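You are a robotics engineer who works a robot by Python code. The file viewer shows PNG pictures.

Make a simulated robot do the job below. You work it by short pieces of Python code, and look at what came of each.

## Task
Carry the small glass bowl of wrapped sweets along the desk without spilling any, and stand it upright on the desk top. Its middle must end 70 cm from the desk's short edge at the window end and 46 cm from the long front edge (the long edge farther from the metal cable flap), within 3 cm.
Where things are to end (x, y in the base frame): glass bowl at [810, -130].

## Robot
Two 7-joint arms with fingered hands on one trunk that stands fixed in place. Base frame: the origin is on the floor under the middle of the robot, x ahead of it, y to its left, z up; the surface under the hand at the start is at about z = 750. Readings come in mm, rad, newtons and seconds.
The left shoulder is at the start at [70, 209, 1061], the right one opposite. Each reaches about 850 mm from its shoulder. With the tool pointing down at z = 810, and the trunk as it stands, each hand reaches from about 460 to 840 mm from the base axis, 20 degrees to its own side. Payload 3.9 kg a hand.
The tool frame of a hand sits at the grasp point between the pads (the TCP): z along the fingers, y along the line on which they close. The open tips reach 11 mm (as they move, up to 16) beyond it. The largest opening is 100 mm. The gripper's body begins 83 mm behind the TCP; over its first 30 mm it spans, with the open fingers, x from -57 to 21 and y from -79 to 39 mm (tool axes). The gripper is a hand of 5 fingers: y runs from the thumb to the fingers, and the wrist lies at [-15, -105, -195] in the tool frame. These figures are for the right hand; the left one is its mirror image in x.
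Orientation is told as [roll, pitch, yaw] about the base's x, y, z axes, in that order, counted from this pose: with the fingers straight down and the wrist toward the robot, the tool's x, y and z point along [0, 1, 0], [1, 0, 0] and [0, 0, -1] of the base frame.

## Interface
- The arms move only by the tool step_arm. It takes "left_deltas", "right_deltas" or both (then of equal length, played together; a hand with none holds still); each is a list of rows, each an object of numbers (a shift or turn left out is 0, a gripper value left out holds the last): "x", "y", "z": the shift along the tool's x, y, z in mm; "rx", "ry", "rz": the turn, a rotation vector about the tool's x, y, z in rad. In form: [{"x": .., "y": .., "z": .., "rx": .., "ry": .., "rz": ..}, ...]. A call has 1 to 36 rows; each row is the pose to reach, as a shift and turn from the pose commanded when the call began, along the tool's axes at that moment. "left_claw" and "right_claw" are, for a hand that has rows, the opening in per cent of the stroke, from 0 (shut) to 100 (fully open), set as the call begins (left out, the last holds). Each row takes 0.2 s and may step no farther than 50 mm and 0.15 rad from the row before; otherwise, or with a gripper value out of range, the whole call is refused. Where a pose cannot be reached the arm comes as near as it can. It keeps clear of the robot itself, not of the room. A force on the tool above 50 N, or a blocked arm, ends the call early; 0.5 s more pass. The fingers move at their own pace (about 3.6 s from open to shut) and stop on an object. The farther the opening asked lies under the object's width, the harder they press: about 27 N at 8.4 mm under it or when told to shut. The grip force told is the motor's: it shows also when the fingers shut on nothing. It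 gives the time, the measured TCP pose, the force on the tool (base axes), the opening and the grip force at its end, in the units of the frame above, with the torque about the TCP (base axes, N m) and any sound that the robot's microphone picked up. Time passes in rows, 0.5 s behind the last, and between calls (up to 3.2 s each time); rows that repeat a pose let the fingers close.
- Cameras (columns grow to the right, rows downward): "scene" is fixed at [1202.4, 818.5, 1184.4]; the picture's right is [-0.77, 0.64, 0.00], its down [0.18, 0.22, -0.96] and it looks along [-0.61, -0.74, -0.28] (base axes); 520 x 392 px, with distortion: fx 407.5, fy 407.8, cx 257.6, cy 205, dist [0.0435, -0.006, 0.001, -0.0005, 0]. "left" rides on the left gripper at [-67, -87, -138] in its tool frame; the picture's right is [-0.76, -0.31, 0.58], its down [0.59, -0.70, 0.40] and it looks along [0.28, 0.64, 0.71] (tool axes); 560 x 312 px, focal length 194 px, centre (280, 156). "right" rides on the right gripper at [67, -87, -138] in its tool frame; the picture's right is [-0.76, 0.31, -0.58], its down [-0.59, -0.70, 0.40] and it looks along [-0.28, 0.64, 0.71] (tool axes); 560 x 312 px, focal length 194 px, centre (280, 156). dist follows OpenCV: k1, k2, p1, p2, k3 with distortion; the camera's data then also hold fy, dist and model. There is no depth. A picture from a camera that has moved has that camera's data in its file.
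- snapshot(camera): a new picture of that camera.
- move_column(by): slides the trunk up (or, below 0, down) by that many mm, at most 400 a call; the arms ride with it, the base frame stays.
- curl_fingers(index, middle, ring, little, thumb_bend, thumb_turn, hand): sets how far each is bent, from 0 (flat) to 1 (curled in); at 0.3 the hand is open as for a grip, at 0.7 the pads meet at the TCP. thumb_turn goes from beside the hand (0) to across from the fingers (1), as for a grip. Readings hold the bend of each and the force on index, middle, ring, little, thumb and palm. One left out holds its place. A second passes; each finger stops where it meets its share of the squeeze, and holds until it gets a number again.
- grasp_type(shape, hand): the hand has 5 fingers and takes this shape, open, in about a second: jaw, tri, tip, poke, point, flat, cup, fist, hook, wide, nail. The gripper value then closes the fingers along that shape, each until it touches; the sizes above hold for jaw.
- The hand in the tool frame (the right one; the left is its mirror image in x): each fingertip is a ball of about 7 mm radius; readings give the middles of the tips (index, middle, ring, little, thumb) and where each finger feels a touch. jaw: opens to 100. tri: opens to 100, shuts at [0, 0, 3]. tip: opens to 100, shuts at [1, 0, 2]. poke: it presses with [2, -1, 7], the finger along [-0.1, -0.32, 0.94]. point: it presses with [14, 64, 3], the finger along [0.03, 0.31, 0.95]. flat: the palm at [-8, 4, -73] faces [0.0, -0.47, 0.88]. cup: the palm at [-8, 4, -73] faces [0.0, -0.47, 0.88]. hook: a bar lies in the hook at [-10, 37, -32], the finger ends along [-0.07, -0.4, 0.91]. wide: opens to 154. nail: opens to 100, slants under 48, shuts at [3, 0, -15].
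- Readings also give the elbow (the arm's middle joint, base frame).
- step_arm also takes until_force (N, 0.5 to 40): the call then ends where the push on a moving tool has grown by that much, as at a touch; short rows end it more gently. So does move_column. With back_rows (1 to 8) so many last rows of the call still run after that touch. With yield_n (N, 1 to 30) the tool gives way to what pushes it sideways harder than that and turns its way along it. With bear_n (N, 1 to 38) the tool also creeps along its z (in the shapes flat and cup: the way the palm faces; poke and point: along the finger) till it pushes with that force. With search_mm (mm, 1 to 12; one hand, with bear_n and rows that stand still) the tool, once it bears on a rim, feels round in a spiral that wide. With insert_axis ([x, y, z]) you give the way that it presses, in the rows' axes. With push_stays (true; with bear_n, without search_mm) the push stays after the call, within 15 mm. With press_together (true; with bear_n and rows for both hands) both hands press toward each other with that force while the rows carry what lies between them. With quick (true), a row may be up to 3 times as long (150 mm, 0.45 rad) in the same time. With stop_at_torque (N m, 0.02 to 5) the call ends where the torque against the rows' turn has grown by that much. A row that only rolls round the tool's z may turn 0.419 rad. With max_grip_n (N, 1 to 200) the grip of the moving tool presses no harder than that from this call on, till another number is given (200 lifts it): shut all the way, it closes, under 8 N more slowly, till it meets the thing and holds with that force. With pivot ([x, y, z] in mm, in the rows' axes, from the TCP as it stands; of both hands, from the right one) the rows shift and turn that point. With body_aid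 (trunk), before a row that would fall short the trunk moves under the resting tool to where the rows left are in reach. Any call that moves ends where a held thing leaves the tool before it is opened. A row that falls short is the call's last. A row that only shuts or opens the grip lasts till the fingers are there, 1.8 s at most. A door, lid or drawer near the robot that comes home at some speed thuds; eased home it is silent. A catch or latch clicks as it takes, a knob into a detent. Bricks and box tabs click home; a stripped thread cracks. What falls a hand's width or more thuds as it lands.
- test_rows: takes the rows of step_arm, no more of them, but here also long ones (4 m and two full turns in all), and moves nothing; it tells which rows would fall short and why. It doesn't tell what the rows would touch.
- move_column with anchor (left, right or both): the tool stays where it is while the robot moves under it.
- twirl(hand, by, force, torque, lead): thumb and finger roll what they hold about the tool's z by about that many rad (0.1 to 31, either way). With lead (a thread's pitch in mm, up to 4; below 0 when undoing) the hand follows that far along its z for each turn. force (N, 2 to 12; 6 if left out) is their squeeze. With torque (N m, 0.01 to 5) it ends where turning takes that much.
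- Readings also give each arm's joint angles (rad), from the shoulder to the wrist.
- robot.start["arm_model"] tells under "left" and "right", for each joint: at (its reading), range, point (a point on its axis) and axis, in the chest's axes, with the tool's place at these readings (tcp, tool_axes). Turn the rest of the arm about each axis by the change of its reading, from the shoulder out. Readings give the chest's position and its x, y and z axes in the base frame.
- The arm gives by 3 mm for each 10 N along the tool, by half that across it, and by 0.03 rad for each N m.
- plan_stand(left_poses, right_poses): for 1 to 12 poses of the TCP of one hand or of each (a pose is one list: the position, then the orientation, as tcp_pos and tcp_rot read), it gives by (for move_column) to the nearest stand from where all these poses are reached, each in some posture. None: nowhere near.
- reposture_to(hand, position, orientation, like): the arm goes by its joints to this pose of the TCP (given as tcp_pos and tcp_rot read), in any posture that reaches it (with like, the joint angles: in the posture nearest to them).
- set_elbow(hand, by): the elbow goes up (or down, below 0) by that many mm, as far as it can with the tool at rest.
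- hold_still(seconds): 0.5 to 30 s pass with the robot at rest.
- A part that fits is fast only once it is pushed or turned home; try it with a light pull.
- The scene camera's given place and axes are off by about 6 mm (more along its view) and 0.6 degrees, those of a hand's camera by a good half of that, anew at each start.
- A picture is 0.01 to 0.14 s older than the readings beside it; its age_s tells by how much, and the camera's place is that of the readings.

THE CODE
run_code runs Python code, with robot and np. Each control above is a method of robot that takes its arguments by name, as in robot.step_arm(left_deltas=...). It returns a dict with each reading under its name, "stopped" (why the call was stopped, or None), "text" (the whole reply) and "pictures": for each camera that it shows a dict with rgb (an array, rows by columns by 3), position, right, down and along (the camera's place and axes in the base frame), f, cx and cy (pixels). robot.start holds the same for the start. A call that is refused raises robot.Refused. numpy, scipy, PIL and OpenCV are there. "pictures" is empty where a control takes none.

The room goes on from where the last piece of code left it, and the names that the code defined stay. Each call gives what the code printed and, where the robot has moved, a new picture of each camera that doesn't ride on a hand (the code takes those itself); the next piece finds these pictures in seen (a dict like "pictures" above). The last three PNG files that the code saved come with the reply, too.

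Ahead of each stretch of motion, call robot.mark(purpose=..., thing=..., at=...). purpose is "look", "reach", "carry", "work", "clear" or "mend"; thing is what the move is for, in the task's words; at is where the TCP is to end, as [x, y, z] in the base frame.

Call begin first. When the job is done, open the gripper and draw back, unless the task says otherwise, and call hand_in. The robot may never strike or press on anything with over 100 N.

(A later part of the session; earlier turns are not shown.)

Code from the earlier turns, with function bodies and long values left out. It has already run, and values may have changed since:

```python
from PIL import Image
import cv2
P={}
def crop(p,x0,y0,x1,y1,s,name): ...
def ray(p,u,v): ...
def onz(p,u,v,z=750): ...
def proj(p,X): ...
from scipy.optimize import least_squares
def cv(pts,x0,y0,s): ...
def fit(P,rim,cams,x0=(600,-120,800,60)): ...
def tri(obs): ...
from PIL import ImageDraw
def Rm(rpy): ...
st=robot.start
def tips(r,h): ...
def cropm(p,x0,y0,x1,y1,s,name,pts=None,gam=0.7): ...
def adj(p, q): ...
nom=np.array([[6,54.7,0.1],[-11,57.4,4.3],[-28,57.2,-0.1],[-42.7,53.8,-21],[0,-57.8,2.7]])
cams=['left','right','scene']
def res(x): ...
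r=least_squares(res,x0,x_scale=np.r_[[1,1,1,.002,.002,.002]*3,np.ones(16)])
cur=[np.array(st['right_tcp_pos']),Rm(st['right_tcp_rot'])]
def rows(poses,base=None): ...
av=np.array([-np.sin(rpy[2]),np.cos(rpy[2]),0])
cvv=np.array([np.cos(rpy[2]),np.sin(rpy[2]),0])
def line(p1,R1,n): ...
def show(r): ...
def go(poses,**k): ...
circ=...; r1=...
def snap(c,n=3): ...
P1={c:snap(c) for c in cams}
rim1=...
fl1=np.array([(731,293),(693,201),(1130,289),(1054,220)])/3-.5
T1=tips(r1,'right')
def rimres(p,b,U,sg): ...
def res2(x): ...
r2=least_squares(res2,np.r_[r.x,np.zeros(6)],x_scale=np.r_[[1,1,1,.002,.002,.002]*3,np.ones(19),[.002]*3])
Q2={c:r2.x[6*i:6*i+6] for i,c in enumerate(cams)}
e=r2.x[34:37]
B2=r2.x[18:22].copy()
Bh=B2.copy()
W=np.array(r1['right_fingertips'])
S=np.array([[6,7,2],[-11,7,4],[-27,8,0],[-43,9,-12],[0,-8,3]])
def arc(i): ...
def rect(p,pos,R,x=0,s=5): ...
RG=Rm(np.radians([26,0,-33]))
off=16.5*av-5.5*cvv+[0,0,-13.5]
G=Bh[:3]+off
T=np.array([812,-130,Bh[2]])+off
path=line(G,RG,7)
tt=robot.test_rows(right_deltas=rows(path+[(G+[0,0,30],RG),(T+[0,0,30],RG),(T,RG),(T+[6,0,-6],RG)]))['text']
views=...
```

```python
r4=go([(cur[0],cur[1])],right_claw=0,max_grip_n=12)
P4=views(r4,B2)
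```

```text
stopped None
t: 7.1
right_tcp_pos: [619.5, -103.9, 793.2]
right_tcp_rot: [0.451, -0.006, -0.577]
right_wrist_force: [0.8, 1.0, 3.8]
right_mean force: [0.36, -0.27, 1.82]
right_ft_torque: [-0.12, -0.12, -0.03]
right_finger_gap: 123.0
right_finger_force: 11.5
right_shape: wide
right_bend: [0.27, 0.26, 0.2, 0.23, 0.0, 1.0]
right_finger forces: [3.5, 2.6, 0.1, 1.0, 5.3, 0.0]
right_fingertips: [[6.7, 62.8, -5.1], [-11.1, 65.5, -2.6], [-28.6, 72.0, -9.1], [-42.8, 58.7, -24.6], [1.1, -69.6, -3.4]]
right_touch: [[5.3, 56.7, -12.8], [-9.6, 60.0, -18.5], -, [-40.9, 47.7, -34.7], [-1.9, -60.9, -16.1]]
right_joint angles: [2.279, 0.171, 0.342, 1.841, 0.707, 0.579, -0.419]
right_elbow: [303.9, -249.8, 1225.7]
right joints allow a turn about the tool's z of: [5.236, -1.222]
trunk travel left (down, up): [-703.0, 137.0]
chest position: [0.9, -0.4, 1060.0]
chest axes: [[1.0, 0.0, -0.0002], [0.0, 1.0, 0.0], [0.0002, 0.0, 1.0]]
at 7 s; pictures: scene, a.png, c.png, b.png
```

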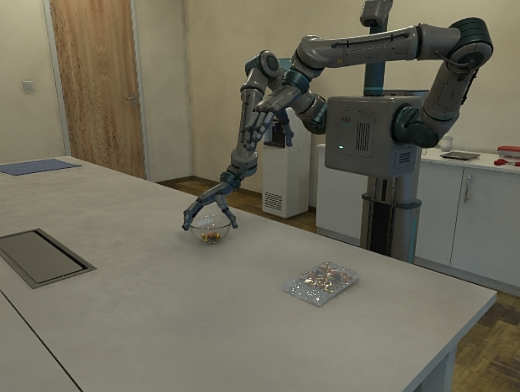

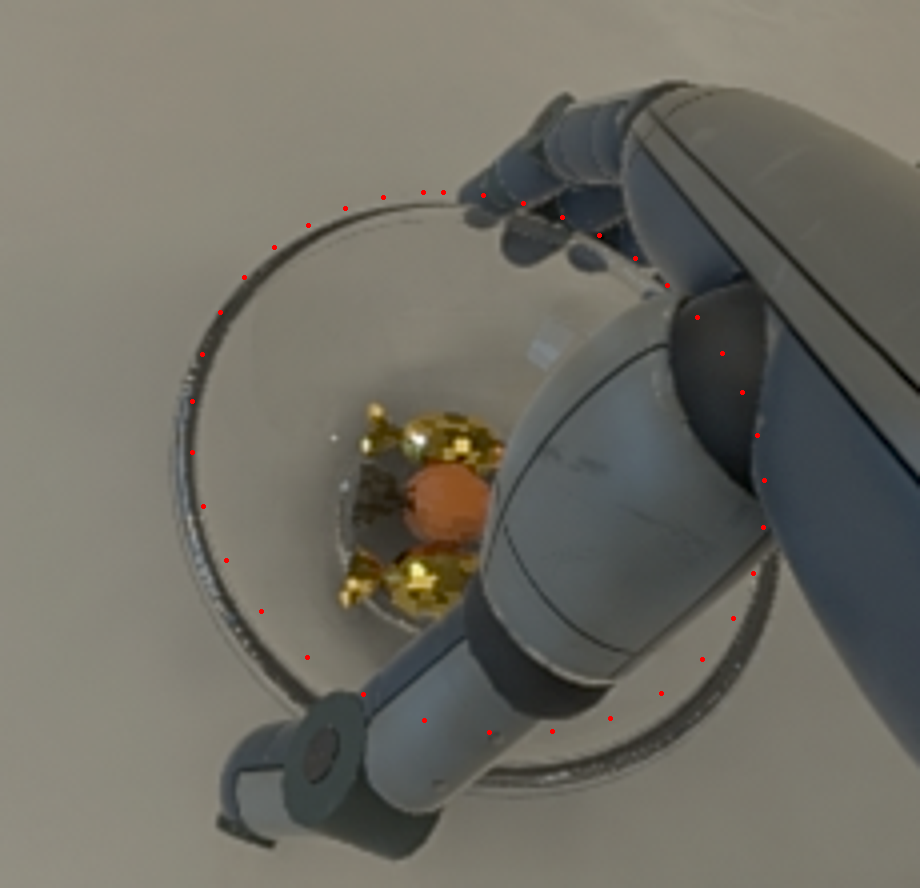

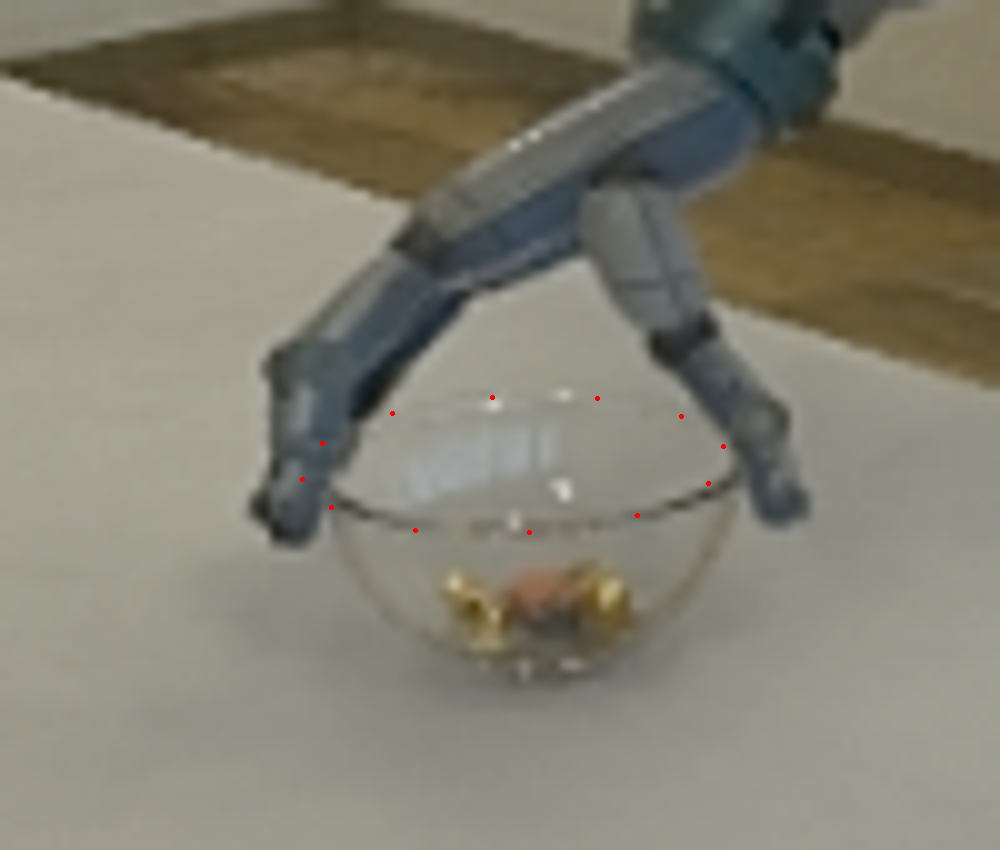

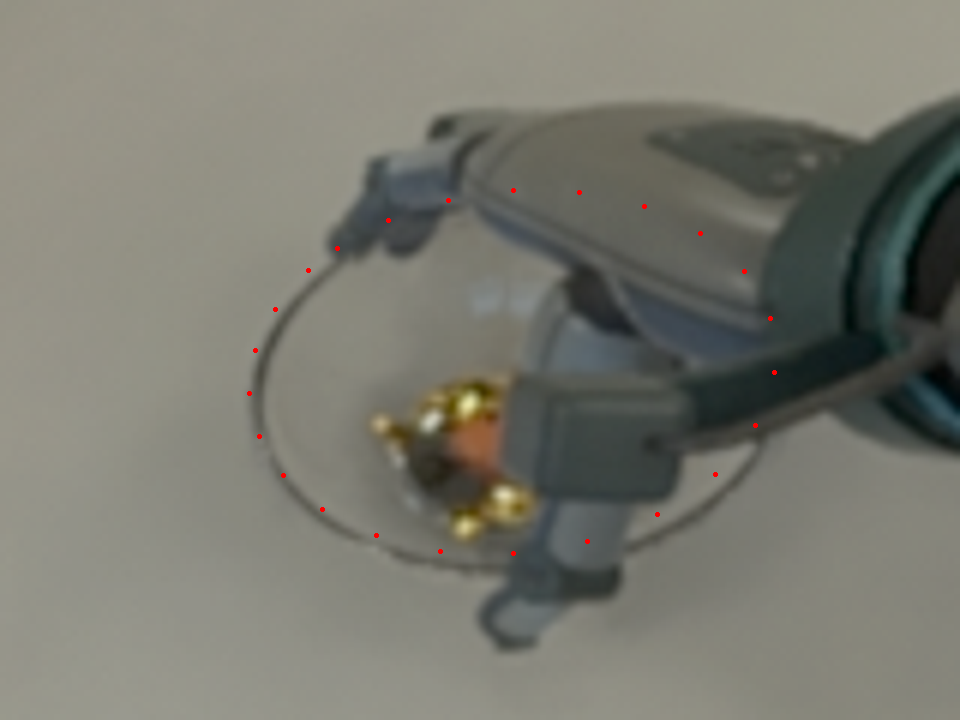

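```python
robot.mark(purpose='carry',thing='glass bowl',at=[float(v) for v in T+5*cvv])
r5=go(line(G+[0,0,28],RG,6))
P5=views(r5,np.r_[B2[:3]-6*cvv+[0,0,25],B2[3]])
```

```text
stopped None
t: 8.7
right_tcp_pos: [619.1, -102.4, 817.7]
right_tcp_rot: [0.451, -0.004, -0.577]
right_wrist_force: [0.2, -0.4, -1.3]
right_ft_torque: [0.01, -0.01, -0.02]
right_finger_gap: 109.3
right_finger_force: 12.0
right_shape: wide
right_bend: [0.29, 0.27, 0.21, 0.3, 0.0, 1.0]
right_finger forces: [5.6, 7.1, 0.0, 1.0, 13.7, 0.1]
right_fingertips: [[6.1, 58.3, -1.7], [-11.8, 63.3, 1.9], [-27.1, 71.6, -7.2], [-43.7, 52.8, -21.1], [1.3, -67.2, -1.5]]
right_touch: [[4.5, 54.3, -0.7], [-10.6, 58.8, -7.7], -, [-43.7, 48.5, -22.1], [1.3, -61.9, -5.7]]
right_joint angles: [2.361, 0.157, 0.33, 1.868, 0.813, 0.536, -0.471]
right_elbow: [291.9, -244.5, 1245.1]
right joints allow a turn about the tool's z of: [5.236, -5.236]
trunk travel left (down, up): [-703.0, 137.0]
chest position: [1.0, -0.4, 1060.0]
chest axes: [[1.0, 0.0, -0.0003], [0.0, 1.0, 0.0], [0.0003, 0.0, 1.0]]
at 9 s; pictures: scene, a.png, c.png, b.png
```

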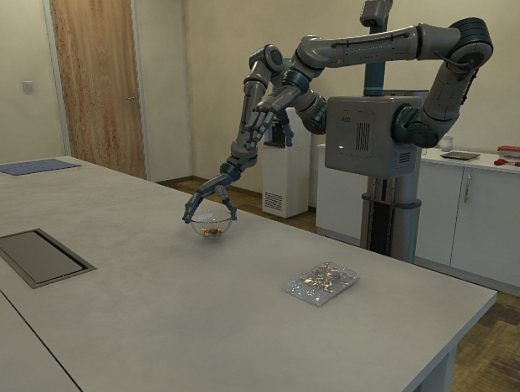

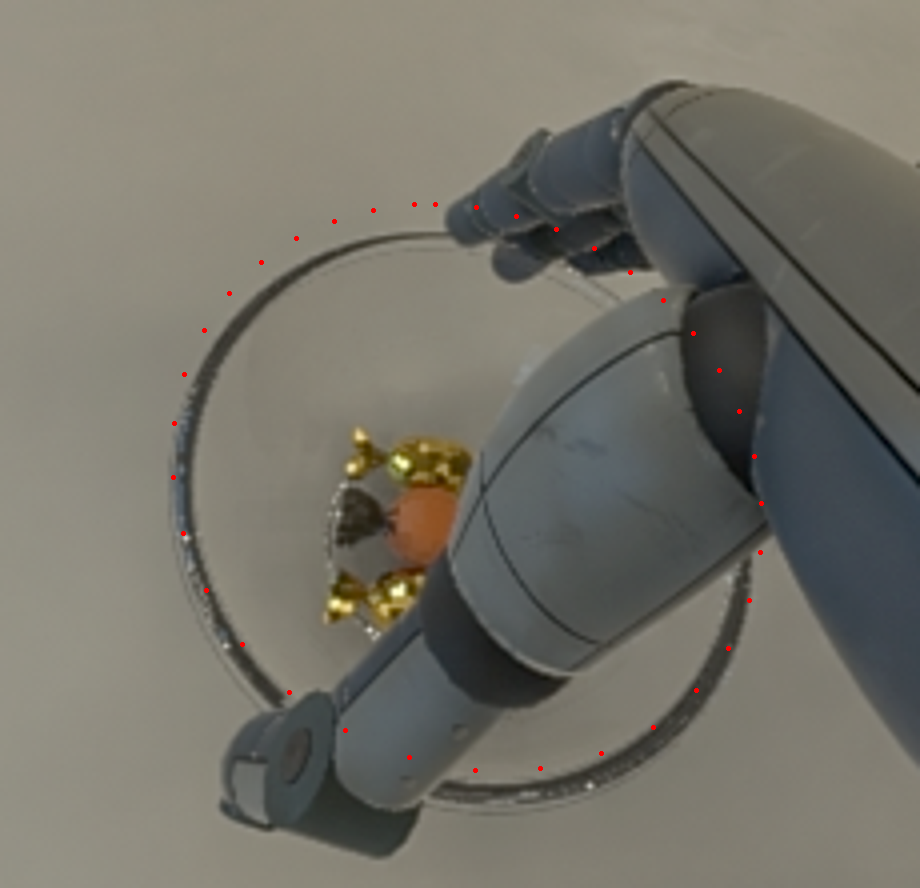

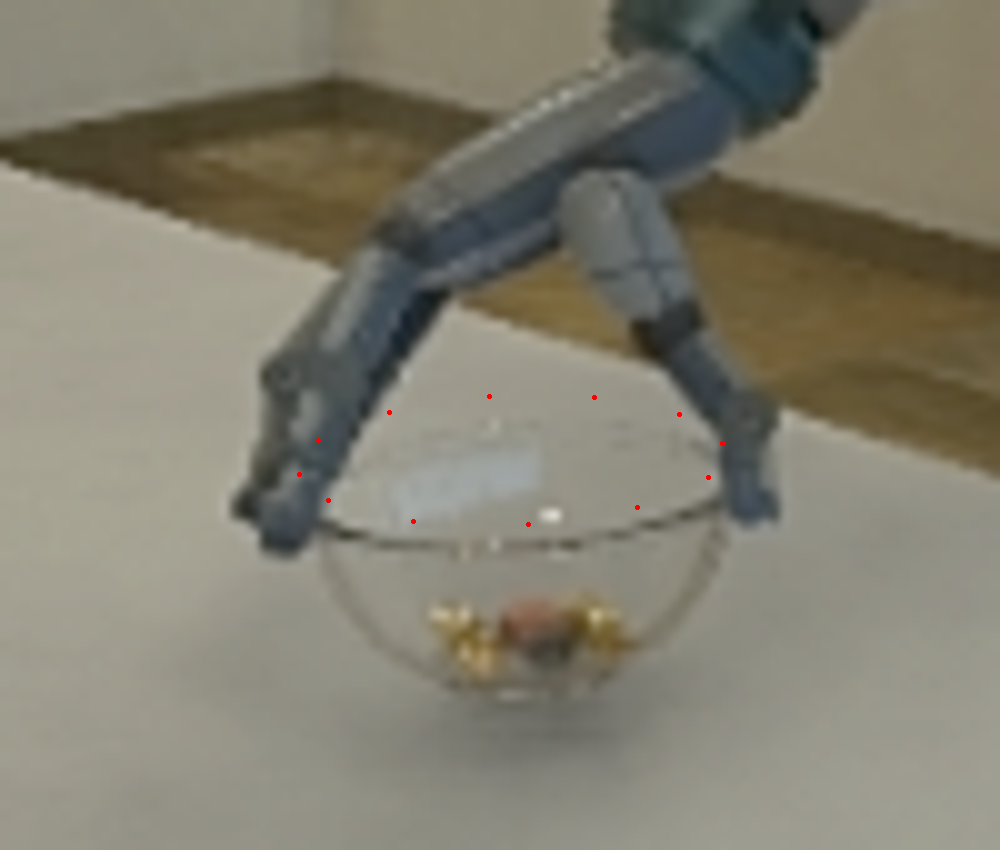

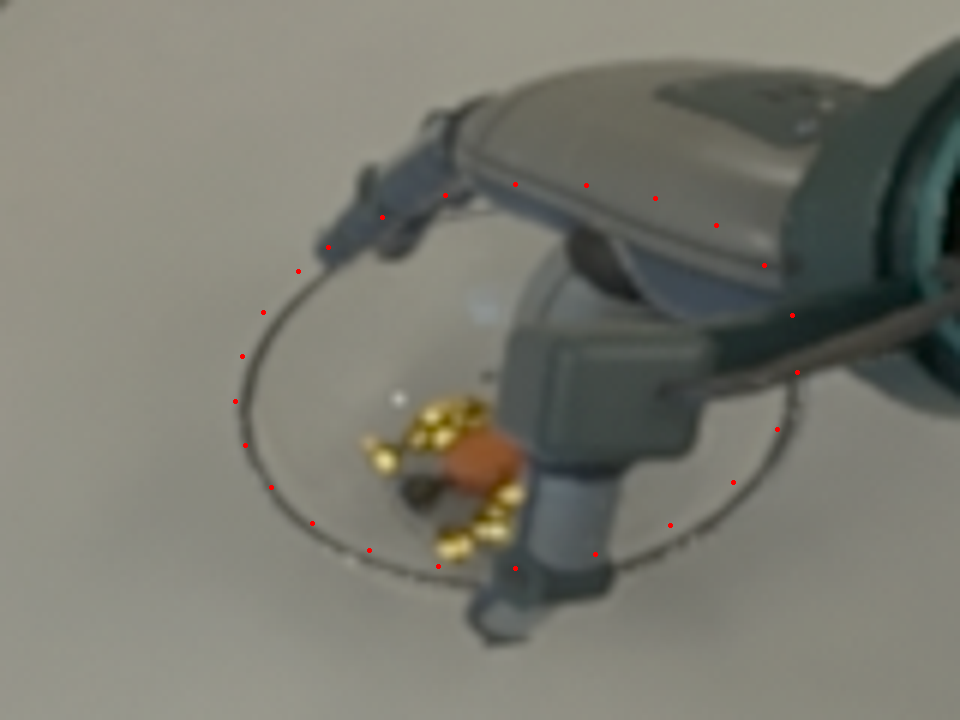

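```python
pa=snap('right')
g0=cv2.cvtColor(P5['right']['rgb'],cv2.COLOR_RGB2GRAY); g1=cv2.cvtColor(pa['rgb'],cv2.COLOR_RGB2GRAY)
pts=(cv([(420,525),(360,515),(360,450),(345,600),(185,470),(300,265),(420,235),(500,800),(680,720),(465,225),(515,265),(250,780)],170,90,4)-.5).astype(np.float32)
n,_,_=cv2.calcOpticalFlowPyrLK(g0,g1,pts,None,winSize=(15,15)); print((n-pts).round(2))
r6=robot.hold_still(seconds=0.5); show(r6)
cropm(pa,170,90,400,312,4,'a.png')
```

```text
[[ 0.02 -0.02]
 [-0.02 -0.01]
 [ 0.   -0.01]
 [ 0.    0.  ]
 [-0.    0.05]
 [ 0.07 -0.05]
 [-0.02 -0.  ]
 [ 0.02 -0.  ]
 [ 0.06 -0.06]
 [-0.04  0.02]
 [-0.03  0.04]
 [-0.03  0.  ]]
stopped None
t: 9.2
right_tcp_pos: [619.1, -102.3, 817.9]
right_tcp_rot: [0.451, -0.004, -0.577]
right_wrist_force: [-0.9, 0.5, -2.0]
right_mean force: [0.22, 0.3, -1.67]
right_ft_torque: [0.01, -0.04, 0.03]
right_finger_gap: 108.2
right_finger_force: 12.1
right_shape: wide
right_bend: [0.29, 0.27, 0.21, 0.3, 0.0, 1.0]
right_finger forces: [5.1, 7.4, 0.0, 0.8, 13.2, 0.0]
right_fingertips: [[6.1, 58.3, -1.7], [-12.8, 61.2, 2.1], [-27.1, 71.6, -7.2], [-43.7, 52.8, -21.1], [1.2, -68.3, -0.1]]
right_touch: [[3.7, 54.1, -0.3], [-10.2, 56.8, -6.8], -, [-42.5, 48.5, -22.3], [0.0, -61.9, -5.8]]
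right_joint angles: [2.361, 0.157, 0.33, 1.868, 0.813, 0.536, -0.471]
right_elbow: [291.9, -244.5, 1245.1]
trunk travel left (down, up): [-703.0, 137.0]
chest position: [0.9, -0.4, 1060.0]
chest axes: [[1.0, 0.0, -0.0002], [0.0, 1.0, 0.0], [0.0002, 0.0, 1.0]]
at 9 s; pictures: scene, a.png
```

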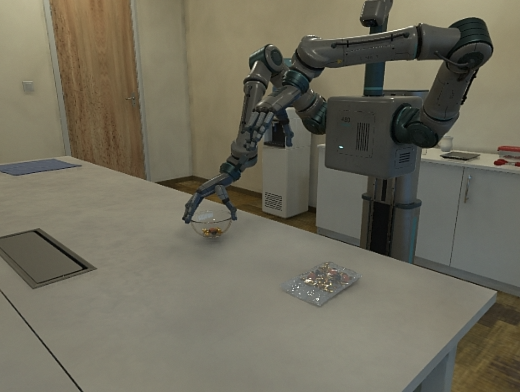

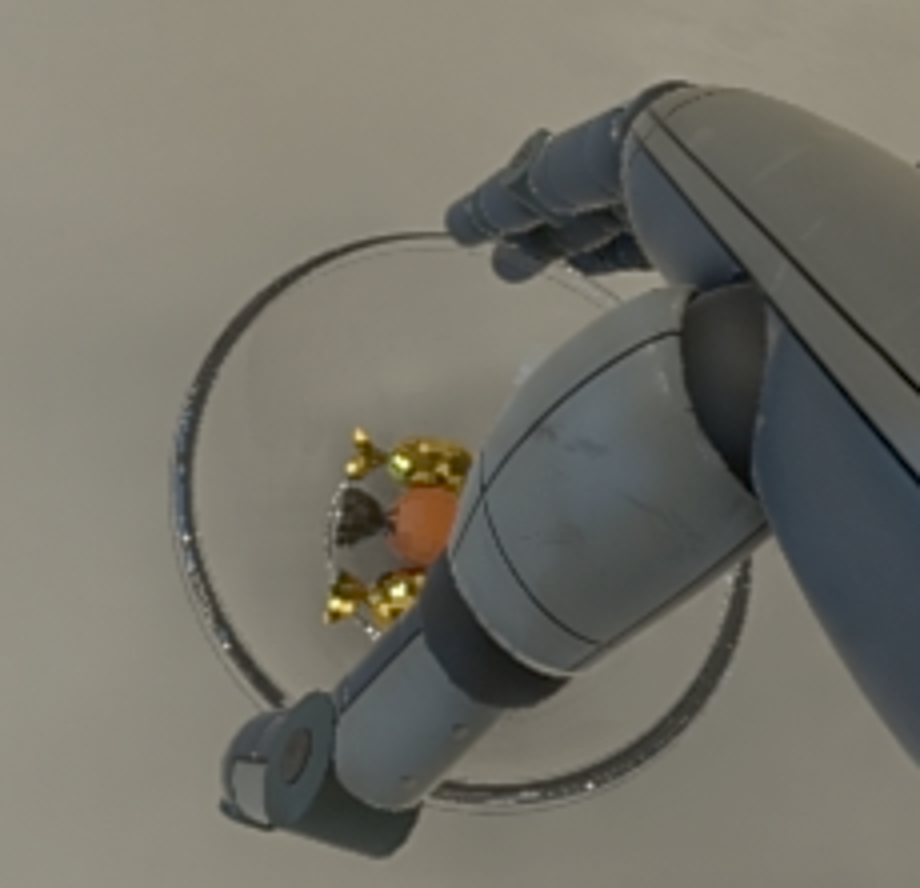

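```python
pb=snap('right'); g2=cv2.cvtColor(pb['rgb'],cv2.COLOR_RGB2GRAY)
n,_,_=cv2.calcOpticalFlowPyrLK(g1,g2,pts,None,winSize=(15,15)); print((n-pts).round(2).T)
rimR=cv([(187,470),(200,385),(240,315),(300,267),(370,241),(430,235),(195,560),(225,630),(268,692),(450,792),(540,790),(620,765),(690,708),(730,640),(743,580)],170,90,4)-.5
bb=B2[:3]-6*cvv+[0,0,25]
u,v=proj(P5['scene'],bb)[0].astype(int); rimS=cv([(330,530),(400,545),(480,549),(580,540),(650,524),(712,499),(497,428),(620,428)],u-50,v-45,10)-.5
u,v=proj(P5['left'],bb)[0].astype(int); rimL=cv([(246,410),(262,340),(315,278),(275,490),(350,556),(450,583),(640,564),(720,522),(780,457),(795,390),(480,211)],u-80,v-60,6)-.5
def fit6(obs,c0):
    def f(x):
        nrm=np.array([x[3],x[4],1.]); nrm/=np.linalg.norm(nrm); out=[]
        for p,U,sh,w in obs:
            for uv in U:
                o,d=ray(p,*uv); o=o+sh; X=o+d*((x[:3]-o)@nrm)/(d@nrm); out.append(w*(np.linalg.norm(X-x[:3])-B2[3]))
        return out
    q=least_squares(f,np.r_[c0,0,0]); return q.x,np.std(q.fun)
xb,sdv=fit6([(P5['right'],rimR,e,1),(P5['left'],rimL,0,0.6),(P5['scene'],rimS,0,0.2)],bb); print(xb,sdv)
print('bowl - tcp',xb[:3]-e-r6['right_tcp_pos'])
```

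```text
[[ 0.14  0.02  0.02  0.09 -0.1  -0.51 -0.16  1.79 -0.31 -0.24 -0.62  0.41]
 [ 0.13  0.39  0.45  0.58  0.87  0.76  0.32  0.16  0.63  0.33  0.19  0.82]]
[ 608.259 -115.305  821.533   -0.006   -0.028] 0.47132901267983646
bowl - tcp [-12.213 -14.879   3.492]
at 9 s; pictures: none, as the robot has not moved
```

```python
rel=xb[:3]-np.array(r6['right_tcp_pos'])
T=np.r_[np.array([811.5,-129.5])-rel[:2],803.5]
p0=cur[0].copy(); N=12; path=[]
for i in range(1,N+1):
    u=i/N; s_=u*u*(3-2*u); k=np.clip((u-0.6)/0.4,0,1); k=k*k*(3-2*k)
    path.append((np.r_[p0[:2]+(T[:2]-p0[:2])*s_,p0[2]-7*k],RG))
down=[(np.r_[T[:2],path[-1][0][2]-d],RG) for d in (3,6,9,11,13,15,17)]
tt=robot.test_rows(right_deltas=rows(path+down))['text']; print(T,tt)
if tt.startswith('every row'):
    robot.mark(purpose='carry',thing='glass bowl',at=[float(v) for v in T])
    r7=go(path)
    if not r7['stopped']:
        r8=go(down,until_force=2.5)
    Bt=np.array([811.5,-129.5,B2[2],B2[3]])
    P8=views(None,Bt)
```

```text
[ 822.341 -116.495  803.5  ] every row is in reach
right fingertips at the last pose, as now bent (base frame): [[873.0, -144.0, 798.0], [869.0, -159.0, 788.0], [866.0, -178.0, 790.0], [841.0, -187.0, 794.0], [765.0, -79.0, 796.0]]
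stopped None
t: 12.0
right_tcp_pos: [822.3, -116.7, 811.6]
right_tcp_rot: [0.45, -0.001, -0.579]
right_wrist_force: [1.1, 1.5, -2.5]
right_ft_torque: [0.02, -0.01, -0.01]
right_finger_gap: 110.2
right_finger_force: 12.3
right_shape: wide
right_bend: [0.29, 0.27, 0.21, 0.31, 0.0, 1.0]
right_finger forces: [4.8, 6.8, 0.0, 3.7, 14.8, 0.0]
right_fingertips: [[5.7, 58.8, -2.9], [-10.7, 63.4, 1.9], [-27.1, 71.6, -7.2], [-43.5, 52.7, -21.3], [0.8, -67.1, -1.9]]
right_touch: [[4.0, 54.0, -1.9], [-11.1, 58.3, -8.3], -, [-42.3, 48.0, -21.7], [-0.1, -62.2, -6.6]]
right_joint angles: [1.674, 0.063, 0.634, 0.539, 1.861, 0.63, -2.009]
right_elbow: [361.7, -210.0, 1067.4]
right joints allow a turn about the tool's z of: [0.175, -0.524]
trunk travel left (down, up): [-703.0, 137.0]
chest position: [1.0, -0.4, 1060.0]
chest axes: [[1.0, 0.0, -0.0004], [0.0, 1.0, 0.0], [0.0004, 0.0, 1.0]]
stopped stopped in row 5 (right hand): the force on the tool changed by as much as was asked; the commanded pose now lies on the row's line, as far along as the tool got
t: 13.6
right_tcp_pos: [823.2, -115.0, 803.1]
right_tcp_rot: [0.45, -0.004, -0.579]
right_wrist_force: [0.2, 0.0, -1.9]
right_ft_torque: [0.02, -0.04, -0.05]
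right_finger_gap: 110.2
right_finger_force: 12.0
right_shape: wide
right_bend: [0.29, 0.27, 0.21, 0.32, 0.0, 1.0]
right_finger forces: [4.6, 6.8, 0.0, 3.0, 14.2, 0.0]
right_fingertips: [[5.7, 58.8, -2.9], [-10.7, 63.4, 1.9], [-27.1, 71.6, -7.2], [-43.5, 52.7, -21.3], [0.9, -67.2, -1.3]]
right_touch: [[5.5, 54.1, -2.3], [-11.0, 58.0, -8.6], -, [-43.2, 47.7, -23.2], [-0.2, -62.0, -6.1]]
right_joint angles: [1.642, 0.052, 0.644, 0.501, 1.861, 0.628, -2.023]
right_elbow: [360.2, -205.9, 1060.0]
right joints allow a turn about the tool's z of: [0.175, -0.349]
trunk travel left (down, up): [-703.0, 137.0]
chest position: [0.9, -0.4, 1060.0]
chest axes: [[1.0, 0.0, -0.0002], [0.0, 1.0, 0.0], [0.0002, 0.0, 1.0]]
stopped in row 5 (right hand): the force on the tool changed by as much as was asked; the commanded pose now lies on the row's line, as far along as the tool got
at 14 s; pictures: scene, a.png, c.png, b.png
```

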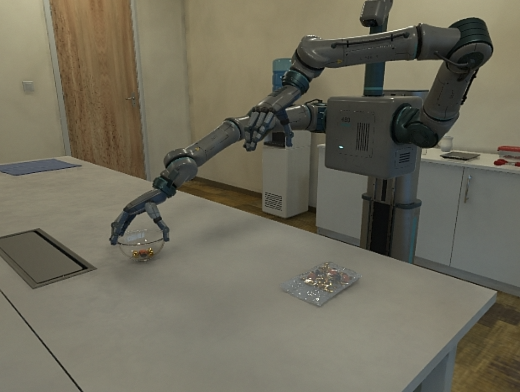

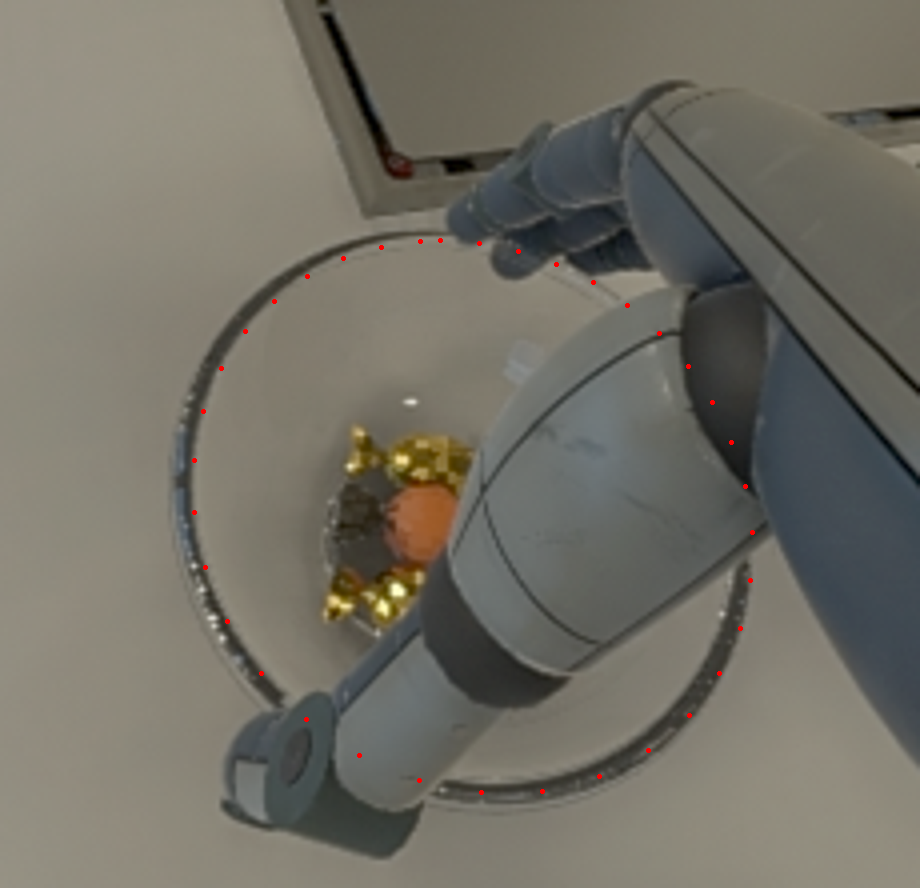

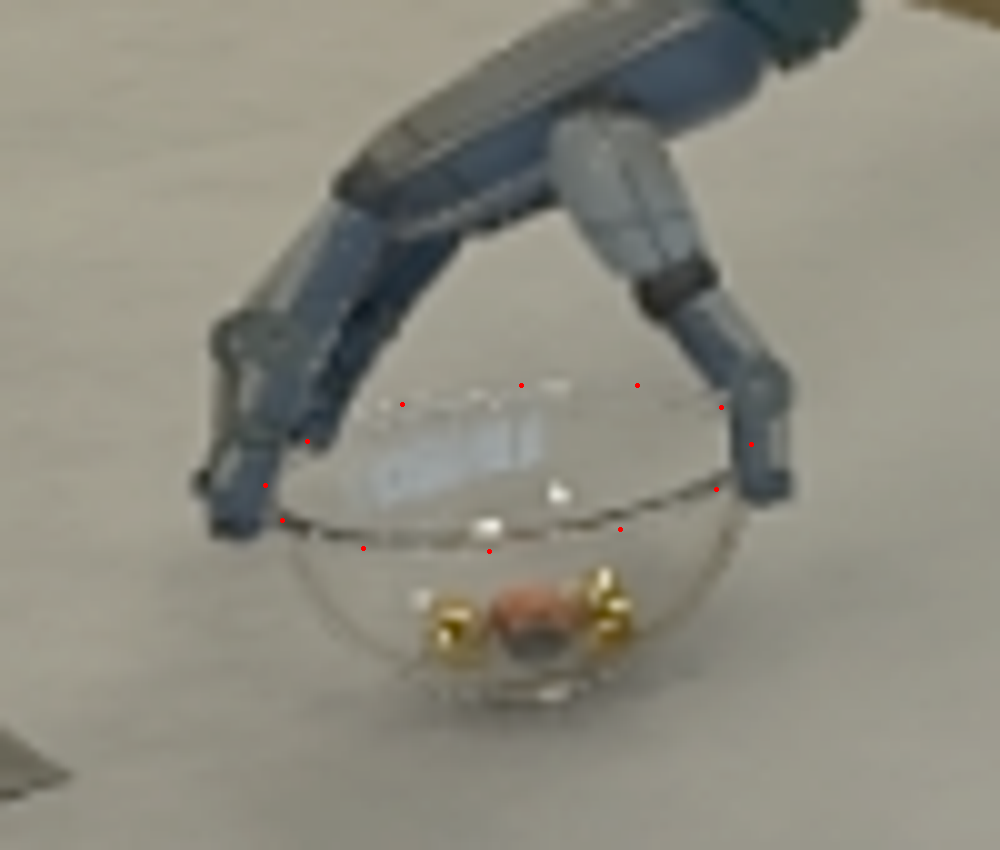

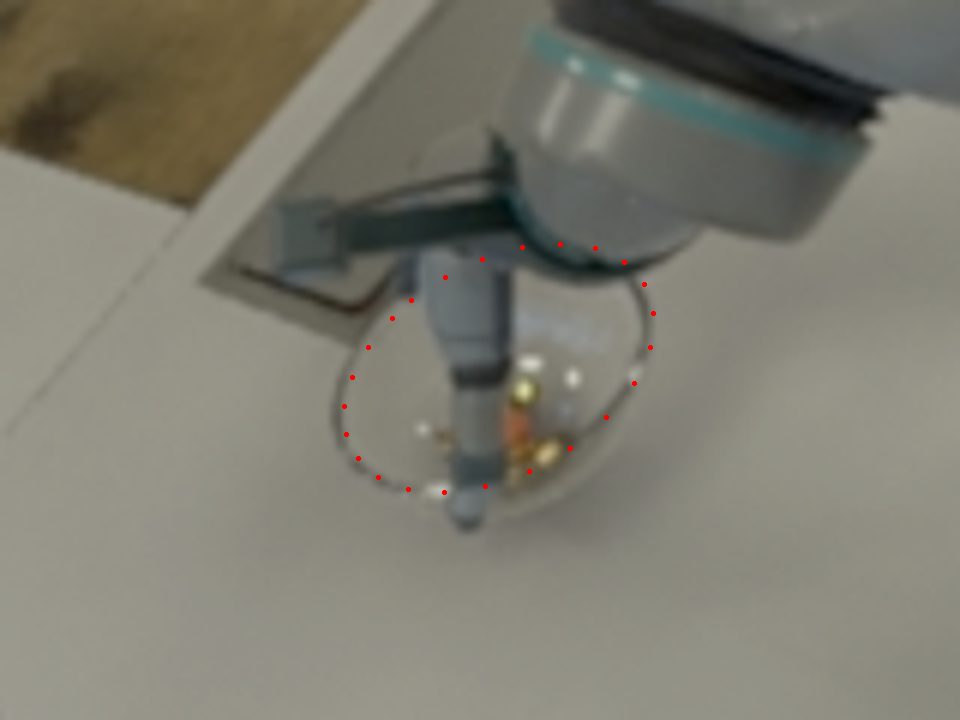

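```python
pz=cur[0]+[0,0,-2]
r9=go([(pz,cur[1])])
if r9['right_wrist_force'][2]>-1.0:
    robot.mark(purpose='clear',thing='glass bowl',at=[700.,-200.,930.])
    r10=go([(cur[0],cur[1])],right_claw=100)
P9=views(None,Bt)
```

```text
stopped None
t: 14.1
right_tcp_pos: [821.7, -117.8, 802.0]
right_tcp_rot: [0.45, -0.006, -0.579]
right_wrist_force: [-0.2, 0.4, 0.3]
right_ft_torque: [-0.04, -0.02, 0.0]
right_finger_gap: 110.2
right_finger_force: 12.2
right_shape: wide
right_bend: [0.29, 0.27, 0.21, 0.32, 0.0, 1.0]
right_finger forces: [4.7, 6.8, 0.0, 3.0, 14.4, 0.0]
right_fingertips: [[5.7, 58.8, -2.9], [-10.7, 63.4, 1.9], [-27.1, 71.6, -7.2], [-43.3, 53.4, -21.2], [1.8, -67.1, -2.6]]
right_touch: [[5.2, 53.3, -1.8], [-10.4, 58.4, -8.3], -, [-42.3, 48.2, -23.2], [-0.3, -62.2, -6.3]]
right_joint angles: [1.644, 0.056, 0.641, 0.51, 1.857, 0.621, -2.014]
right_elbow: [360.8, -207.5, 1057.5]
right joints allow a turn about the tool's z of: [0.175, -0.349]
trunk travel left (down, up): [-703.0, 137.0]
chest position: [0.6, -0.3, 1060.1]
chest axes: [[1.0, 0.0, 0.0002], [0.0, 1.0, -0.0001], [-0.0002, 0.0001, 1.0]]
stopped None
t: 15.3
right_tcp_pos: [822.7, -115.9, 802.5]
right_tcp_rot: [0.45, -0.004, -0.579]
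right_wrist_force: [0.6, -0.5, -0.1]
right_mean force: [0.02, 0.34, 0.19]
right_ft_torque: [0.01, 0.03, -0.02]
right_finger_gap: 154.1
right_finger_force: 0.1
right_shape: wide
right_bend: [0.11, 0.13, 0.1, 0.0, 0.0, 1.0]
right_finger forces: [0.0, 0.0, 0.0, 0.0, 0.0, 0.0]
right_fingertips: [[6.1, 81.9, -20.5], [-11.7, 84.2, -16.4], [-27.8, 84.3, -18.4], [-46.5, 76.0, -42.5], [0.3, -85.4, -13.4]]
right_joint angles: [1.641, 0.054, 0.642, 0.506, 1.859, 0.623, -2.018]
right_elbow: [361.9, -206.7, 1056.7]
right joints allow a turn about the tool's z of: [0.175, -0.349]
trunk travel left (down, up): [-703.0, 137.0]
chest position: [0.7, -0.4, 1060.0]
chest axes: [[1.0, 0.0, 0.0], [0.0, 1.0, 0.0], [0.0, 0.0, 1.0]]
at 15 s; pictures: scene, a.png, c.png, b.png
```

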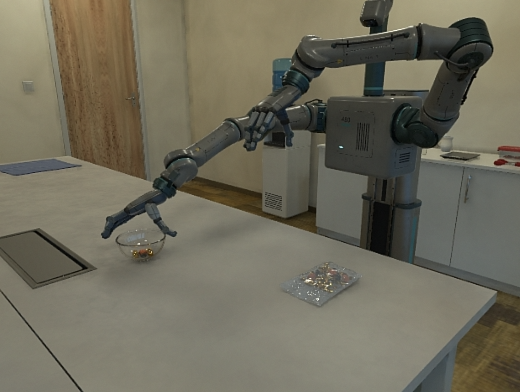

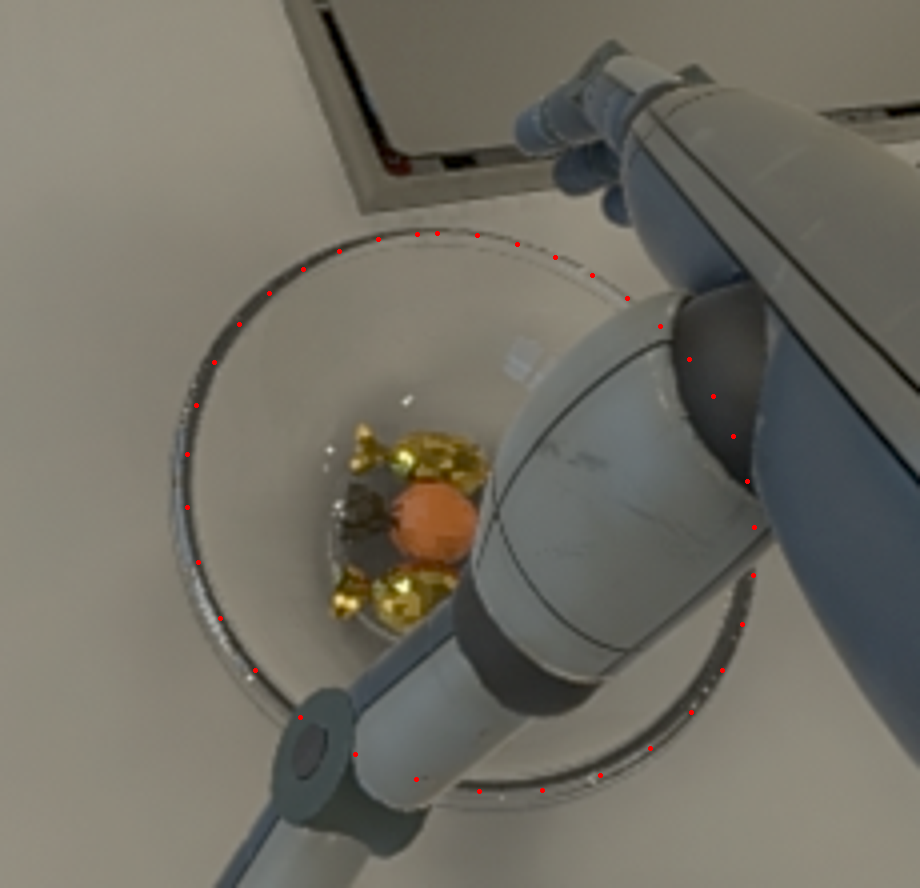

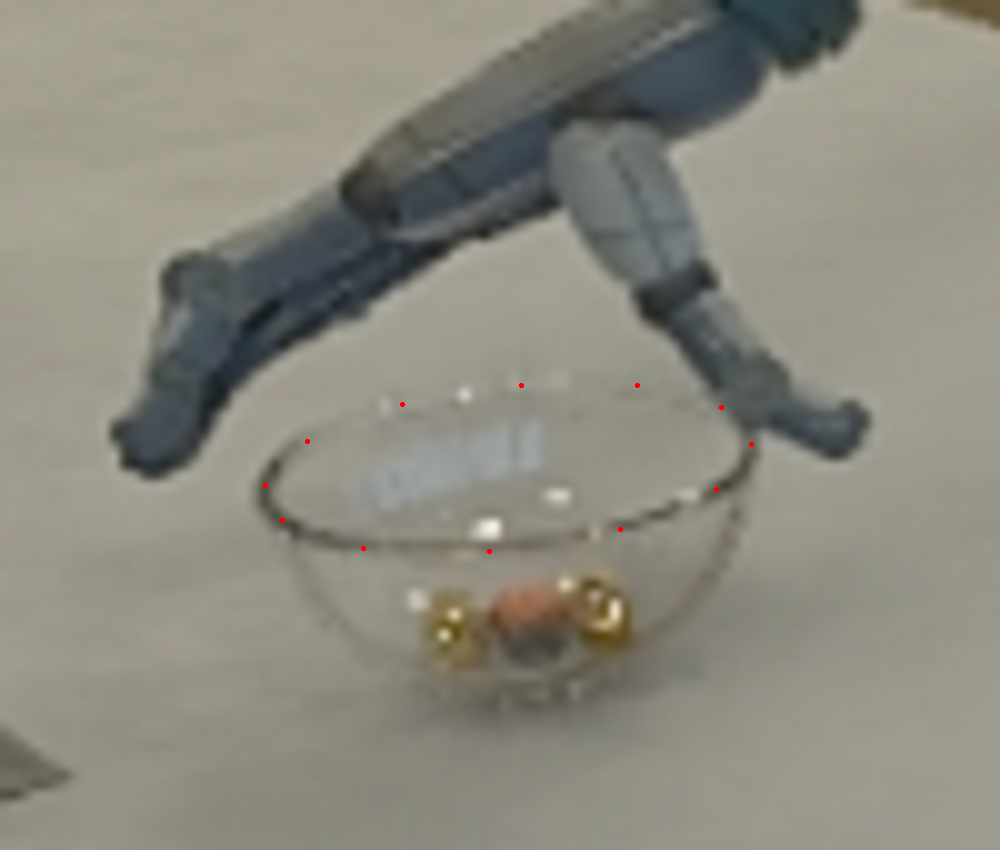

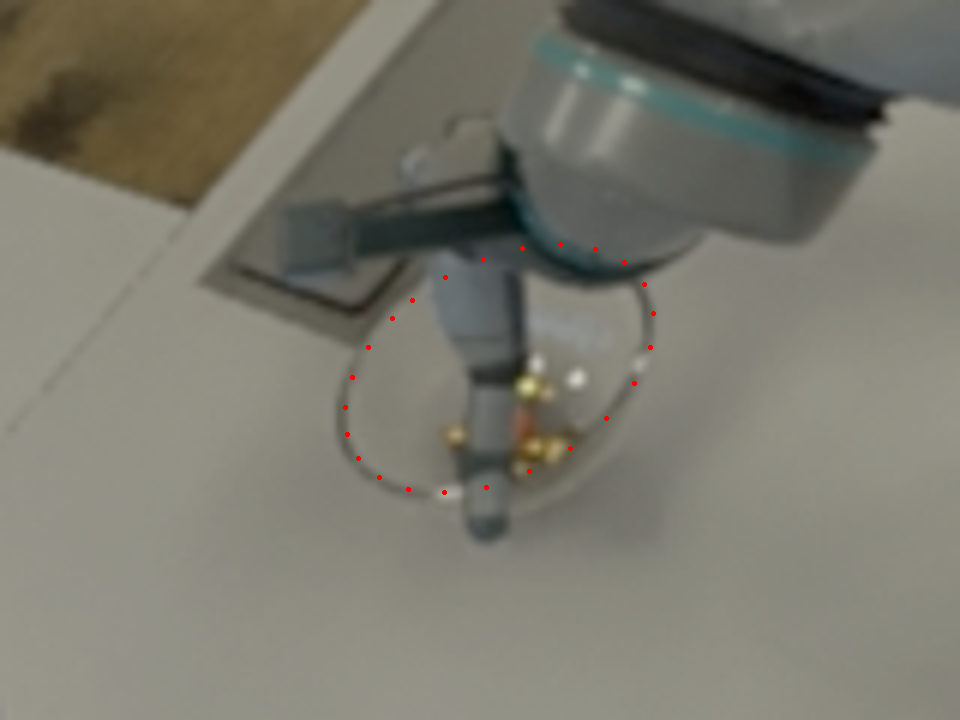

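```python
p0=cur[0].copy(); pe=np.array([670.,-190.,950.]); pc=p0+[0,0,110]; N=10; path=[]
for i in range(1,N+1):
    u=i/N; u=u*u*(3-2*u); path.append(((1-u)**2*p0+2*u*(1-u)*pc+u*u*pe,cur[1]))
tt=robot.test_rows(right_deltas=rows(path))['text']; print(tt)
if tt.startswith('every row'):
    robot.mark(purpose='clear',thing='glass bowl',at=[float(v) for v in pe])
    r11=go(path)
    Pf={c:adj(snap(c),Q2[c]) for c in cams}
    goal=np.array([810,-130,B2[2],B2[3]])
    cropm(Pf['right'],0,0,560,312,3,'a.png',circ(goal)[::3])
    cropm(Pf['left'],0,0,560,312,3,'b.png',circ(goal)[::3])
    cropm(Pf['scene'],80,200,200,290,8,'c.png',circ(goal)[::4])
    s=Pf['scene']; E={n:onz(s,u/3-.5,v/3-.5,751)[:2] for n,(u,v) in dict(corner=(1490,875),front=(460,548),short=(1210,1172)).items()}
    for k in ('front','short'):
        t=E[k]-E['corner']; t/=np.linalg.norm(t); d=np.array([811.5,-128.5])-E['corner']; print(k,abs(t[0]*d[1]-t[1]*d[0]))
```

```text
every row is in reach
right fingertips at the last pose, as now bent (base frame): [[736.0, -240.0, 970.0], [730.0, -253.0, 959.0], [721.0, -266.0, 954.0], [700.0, -285.0, 967.0], [595.0, -151.0, 962.0]]
stopped None
t: 17.8
right_tcp_pos: [669.3, -191.8, 950.0]
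right_tcp_rot: [0.455, 0.0, -0.579]
right_wrist_force: [0.5, -0.7, 0.7]
right_ft_torque: [0.0, -0.03, 0.02]
right_finger_gap: 154.1
right_finger_force: 0.0
right_shape: wide
right_bend: [0.11, 0.13, 0.1, 0.0, 0.0, 1.0]
right_finger forces: [0.1, 0.0, 0.0, 0.1, 0.0, 0.0]
right_fingertips: [[6.1, 81.9, -20.5], [-10.9, 84.4, -16.3], [-27.9, 84.5, -20.4], [-47.5, 76.3, -43.4], [0.3, -85.4, -13.4]]
right_joint angles: [2.557, 0.431, 0.325, 1.695, 1.6, 0.518, -1.52]
right_elbow: [240.5, -323.0, 1265.9]
right joints allow a turn about the tool's z of: [1.745, -0.524]
trunk travel left (down, up): [-703.0, 137.0]
chest position: [0.8, -0.5, 1059.9]
chest axes: [[1.0, 0.0, -0.0002], [0.0, 1.0, 0.0001], [0.0002, -0.0001, 1.0]]
front 448.8987165180301
short 700.761164683265
at 18 s; pictures: scene, a.png, b.png, c.png
```

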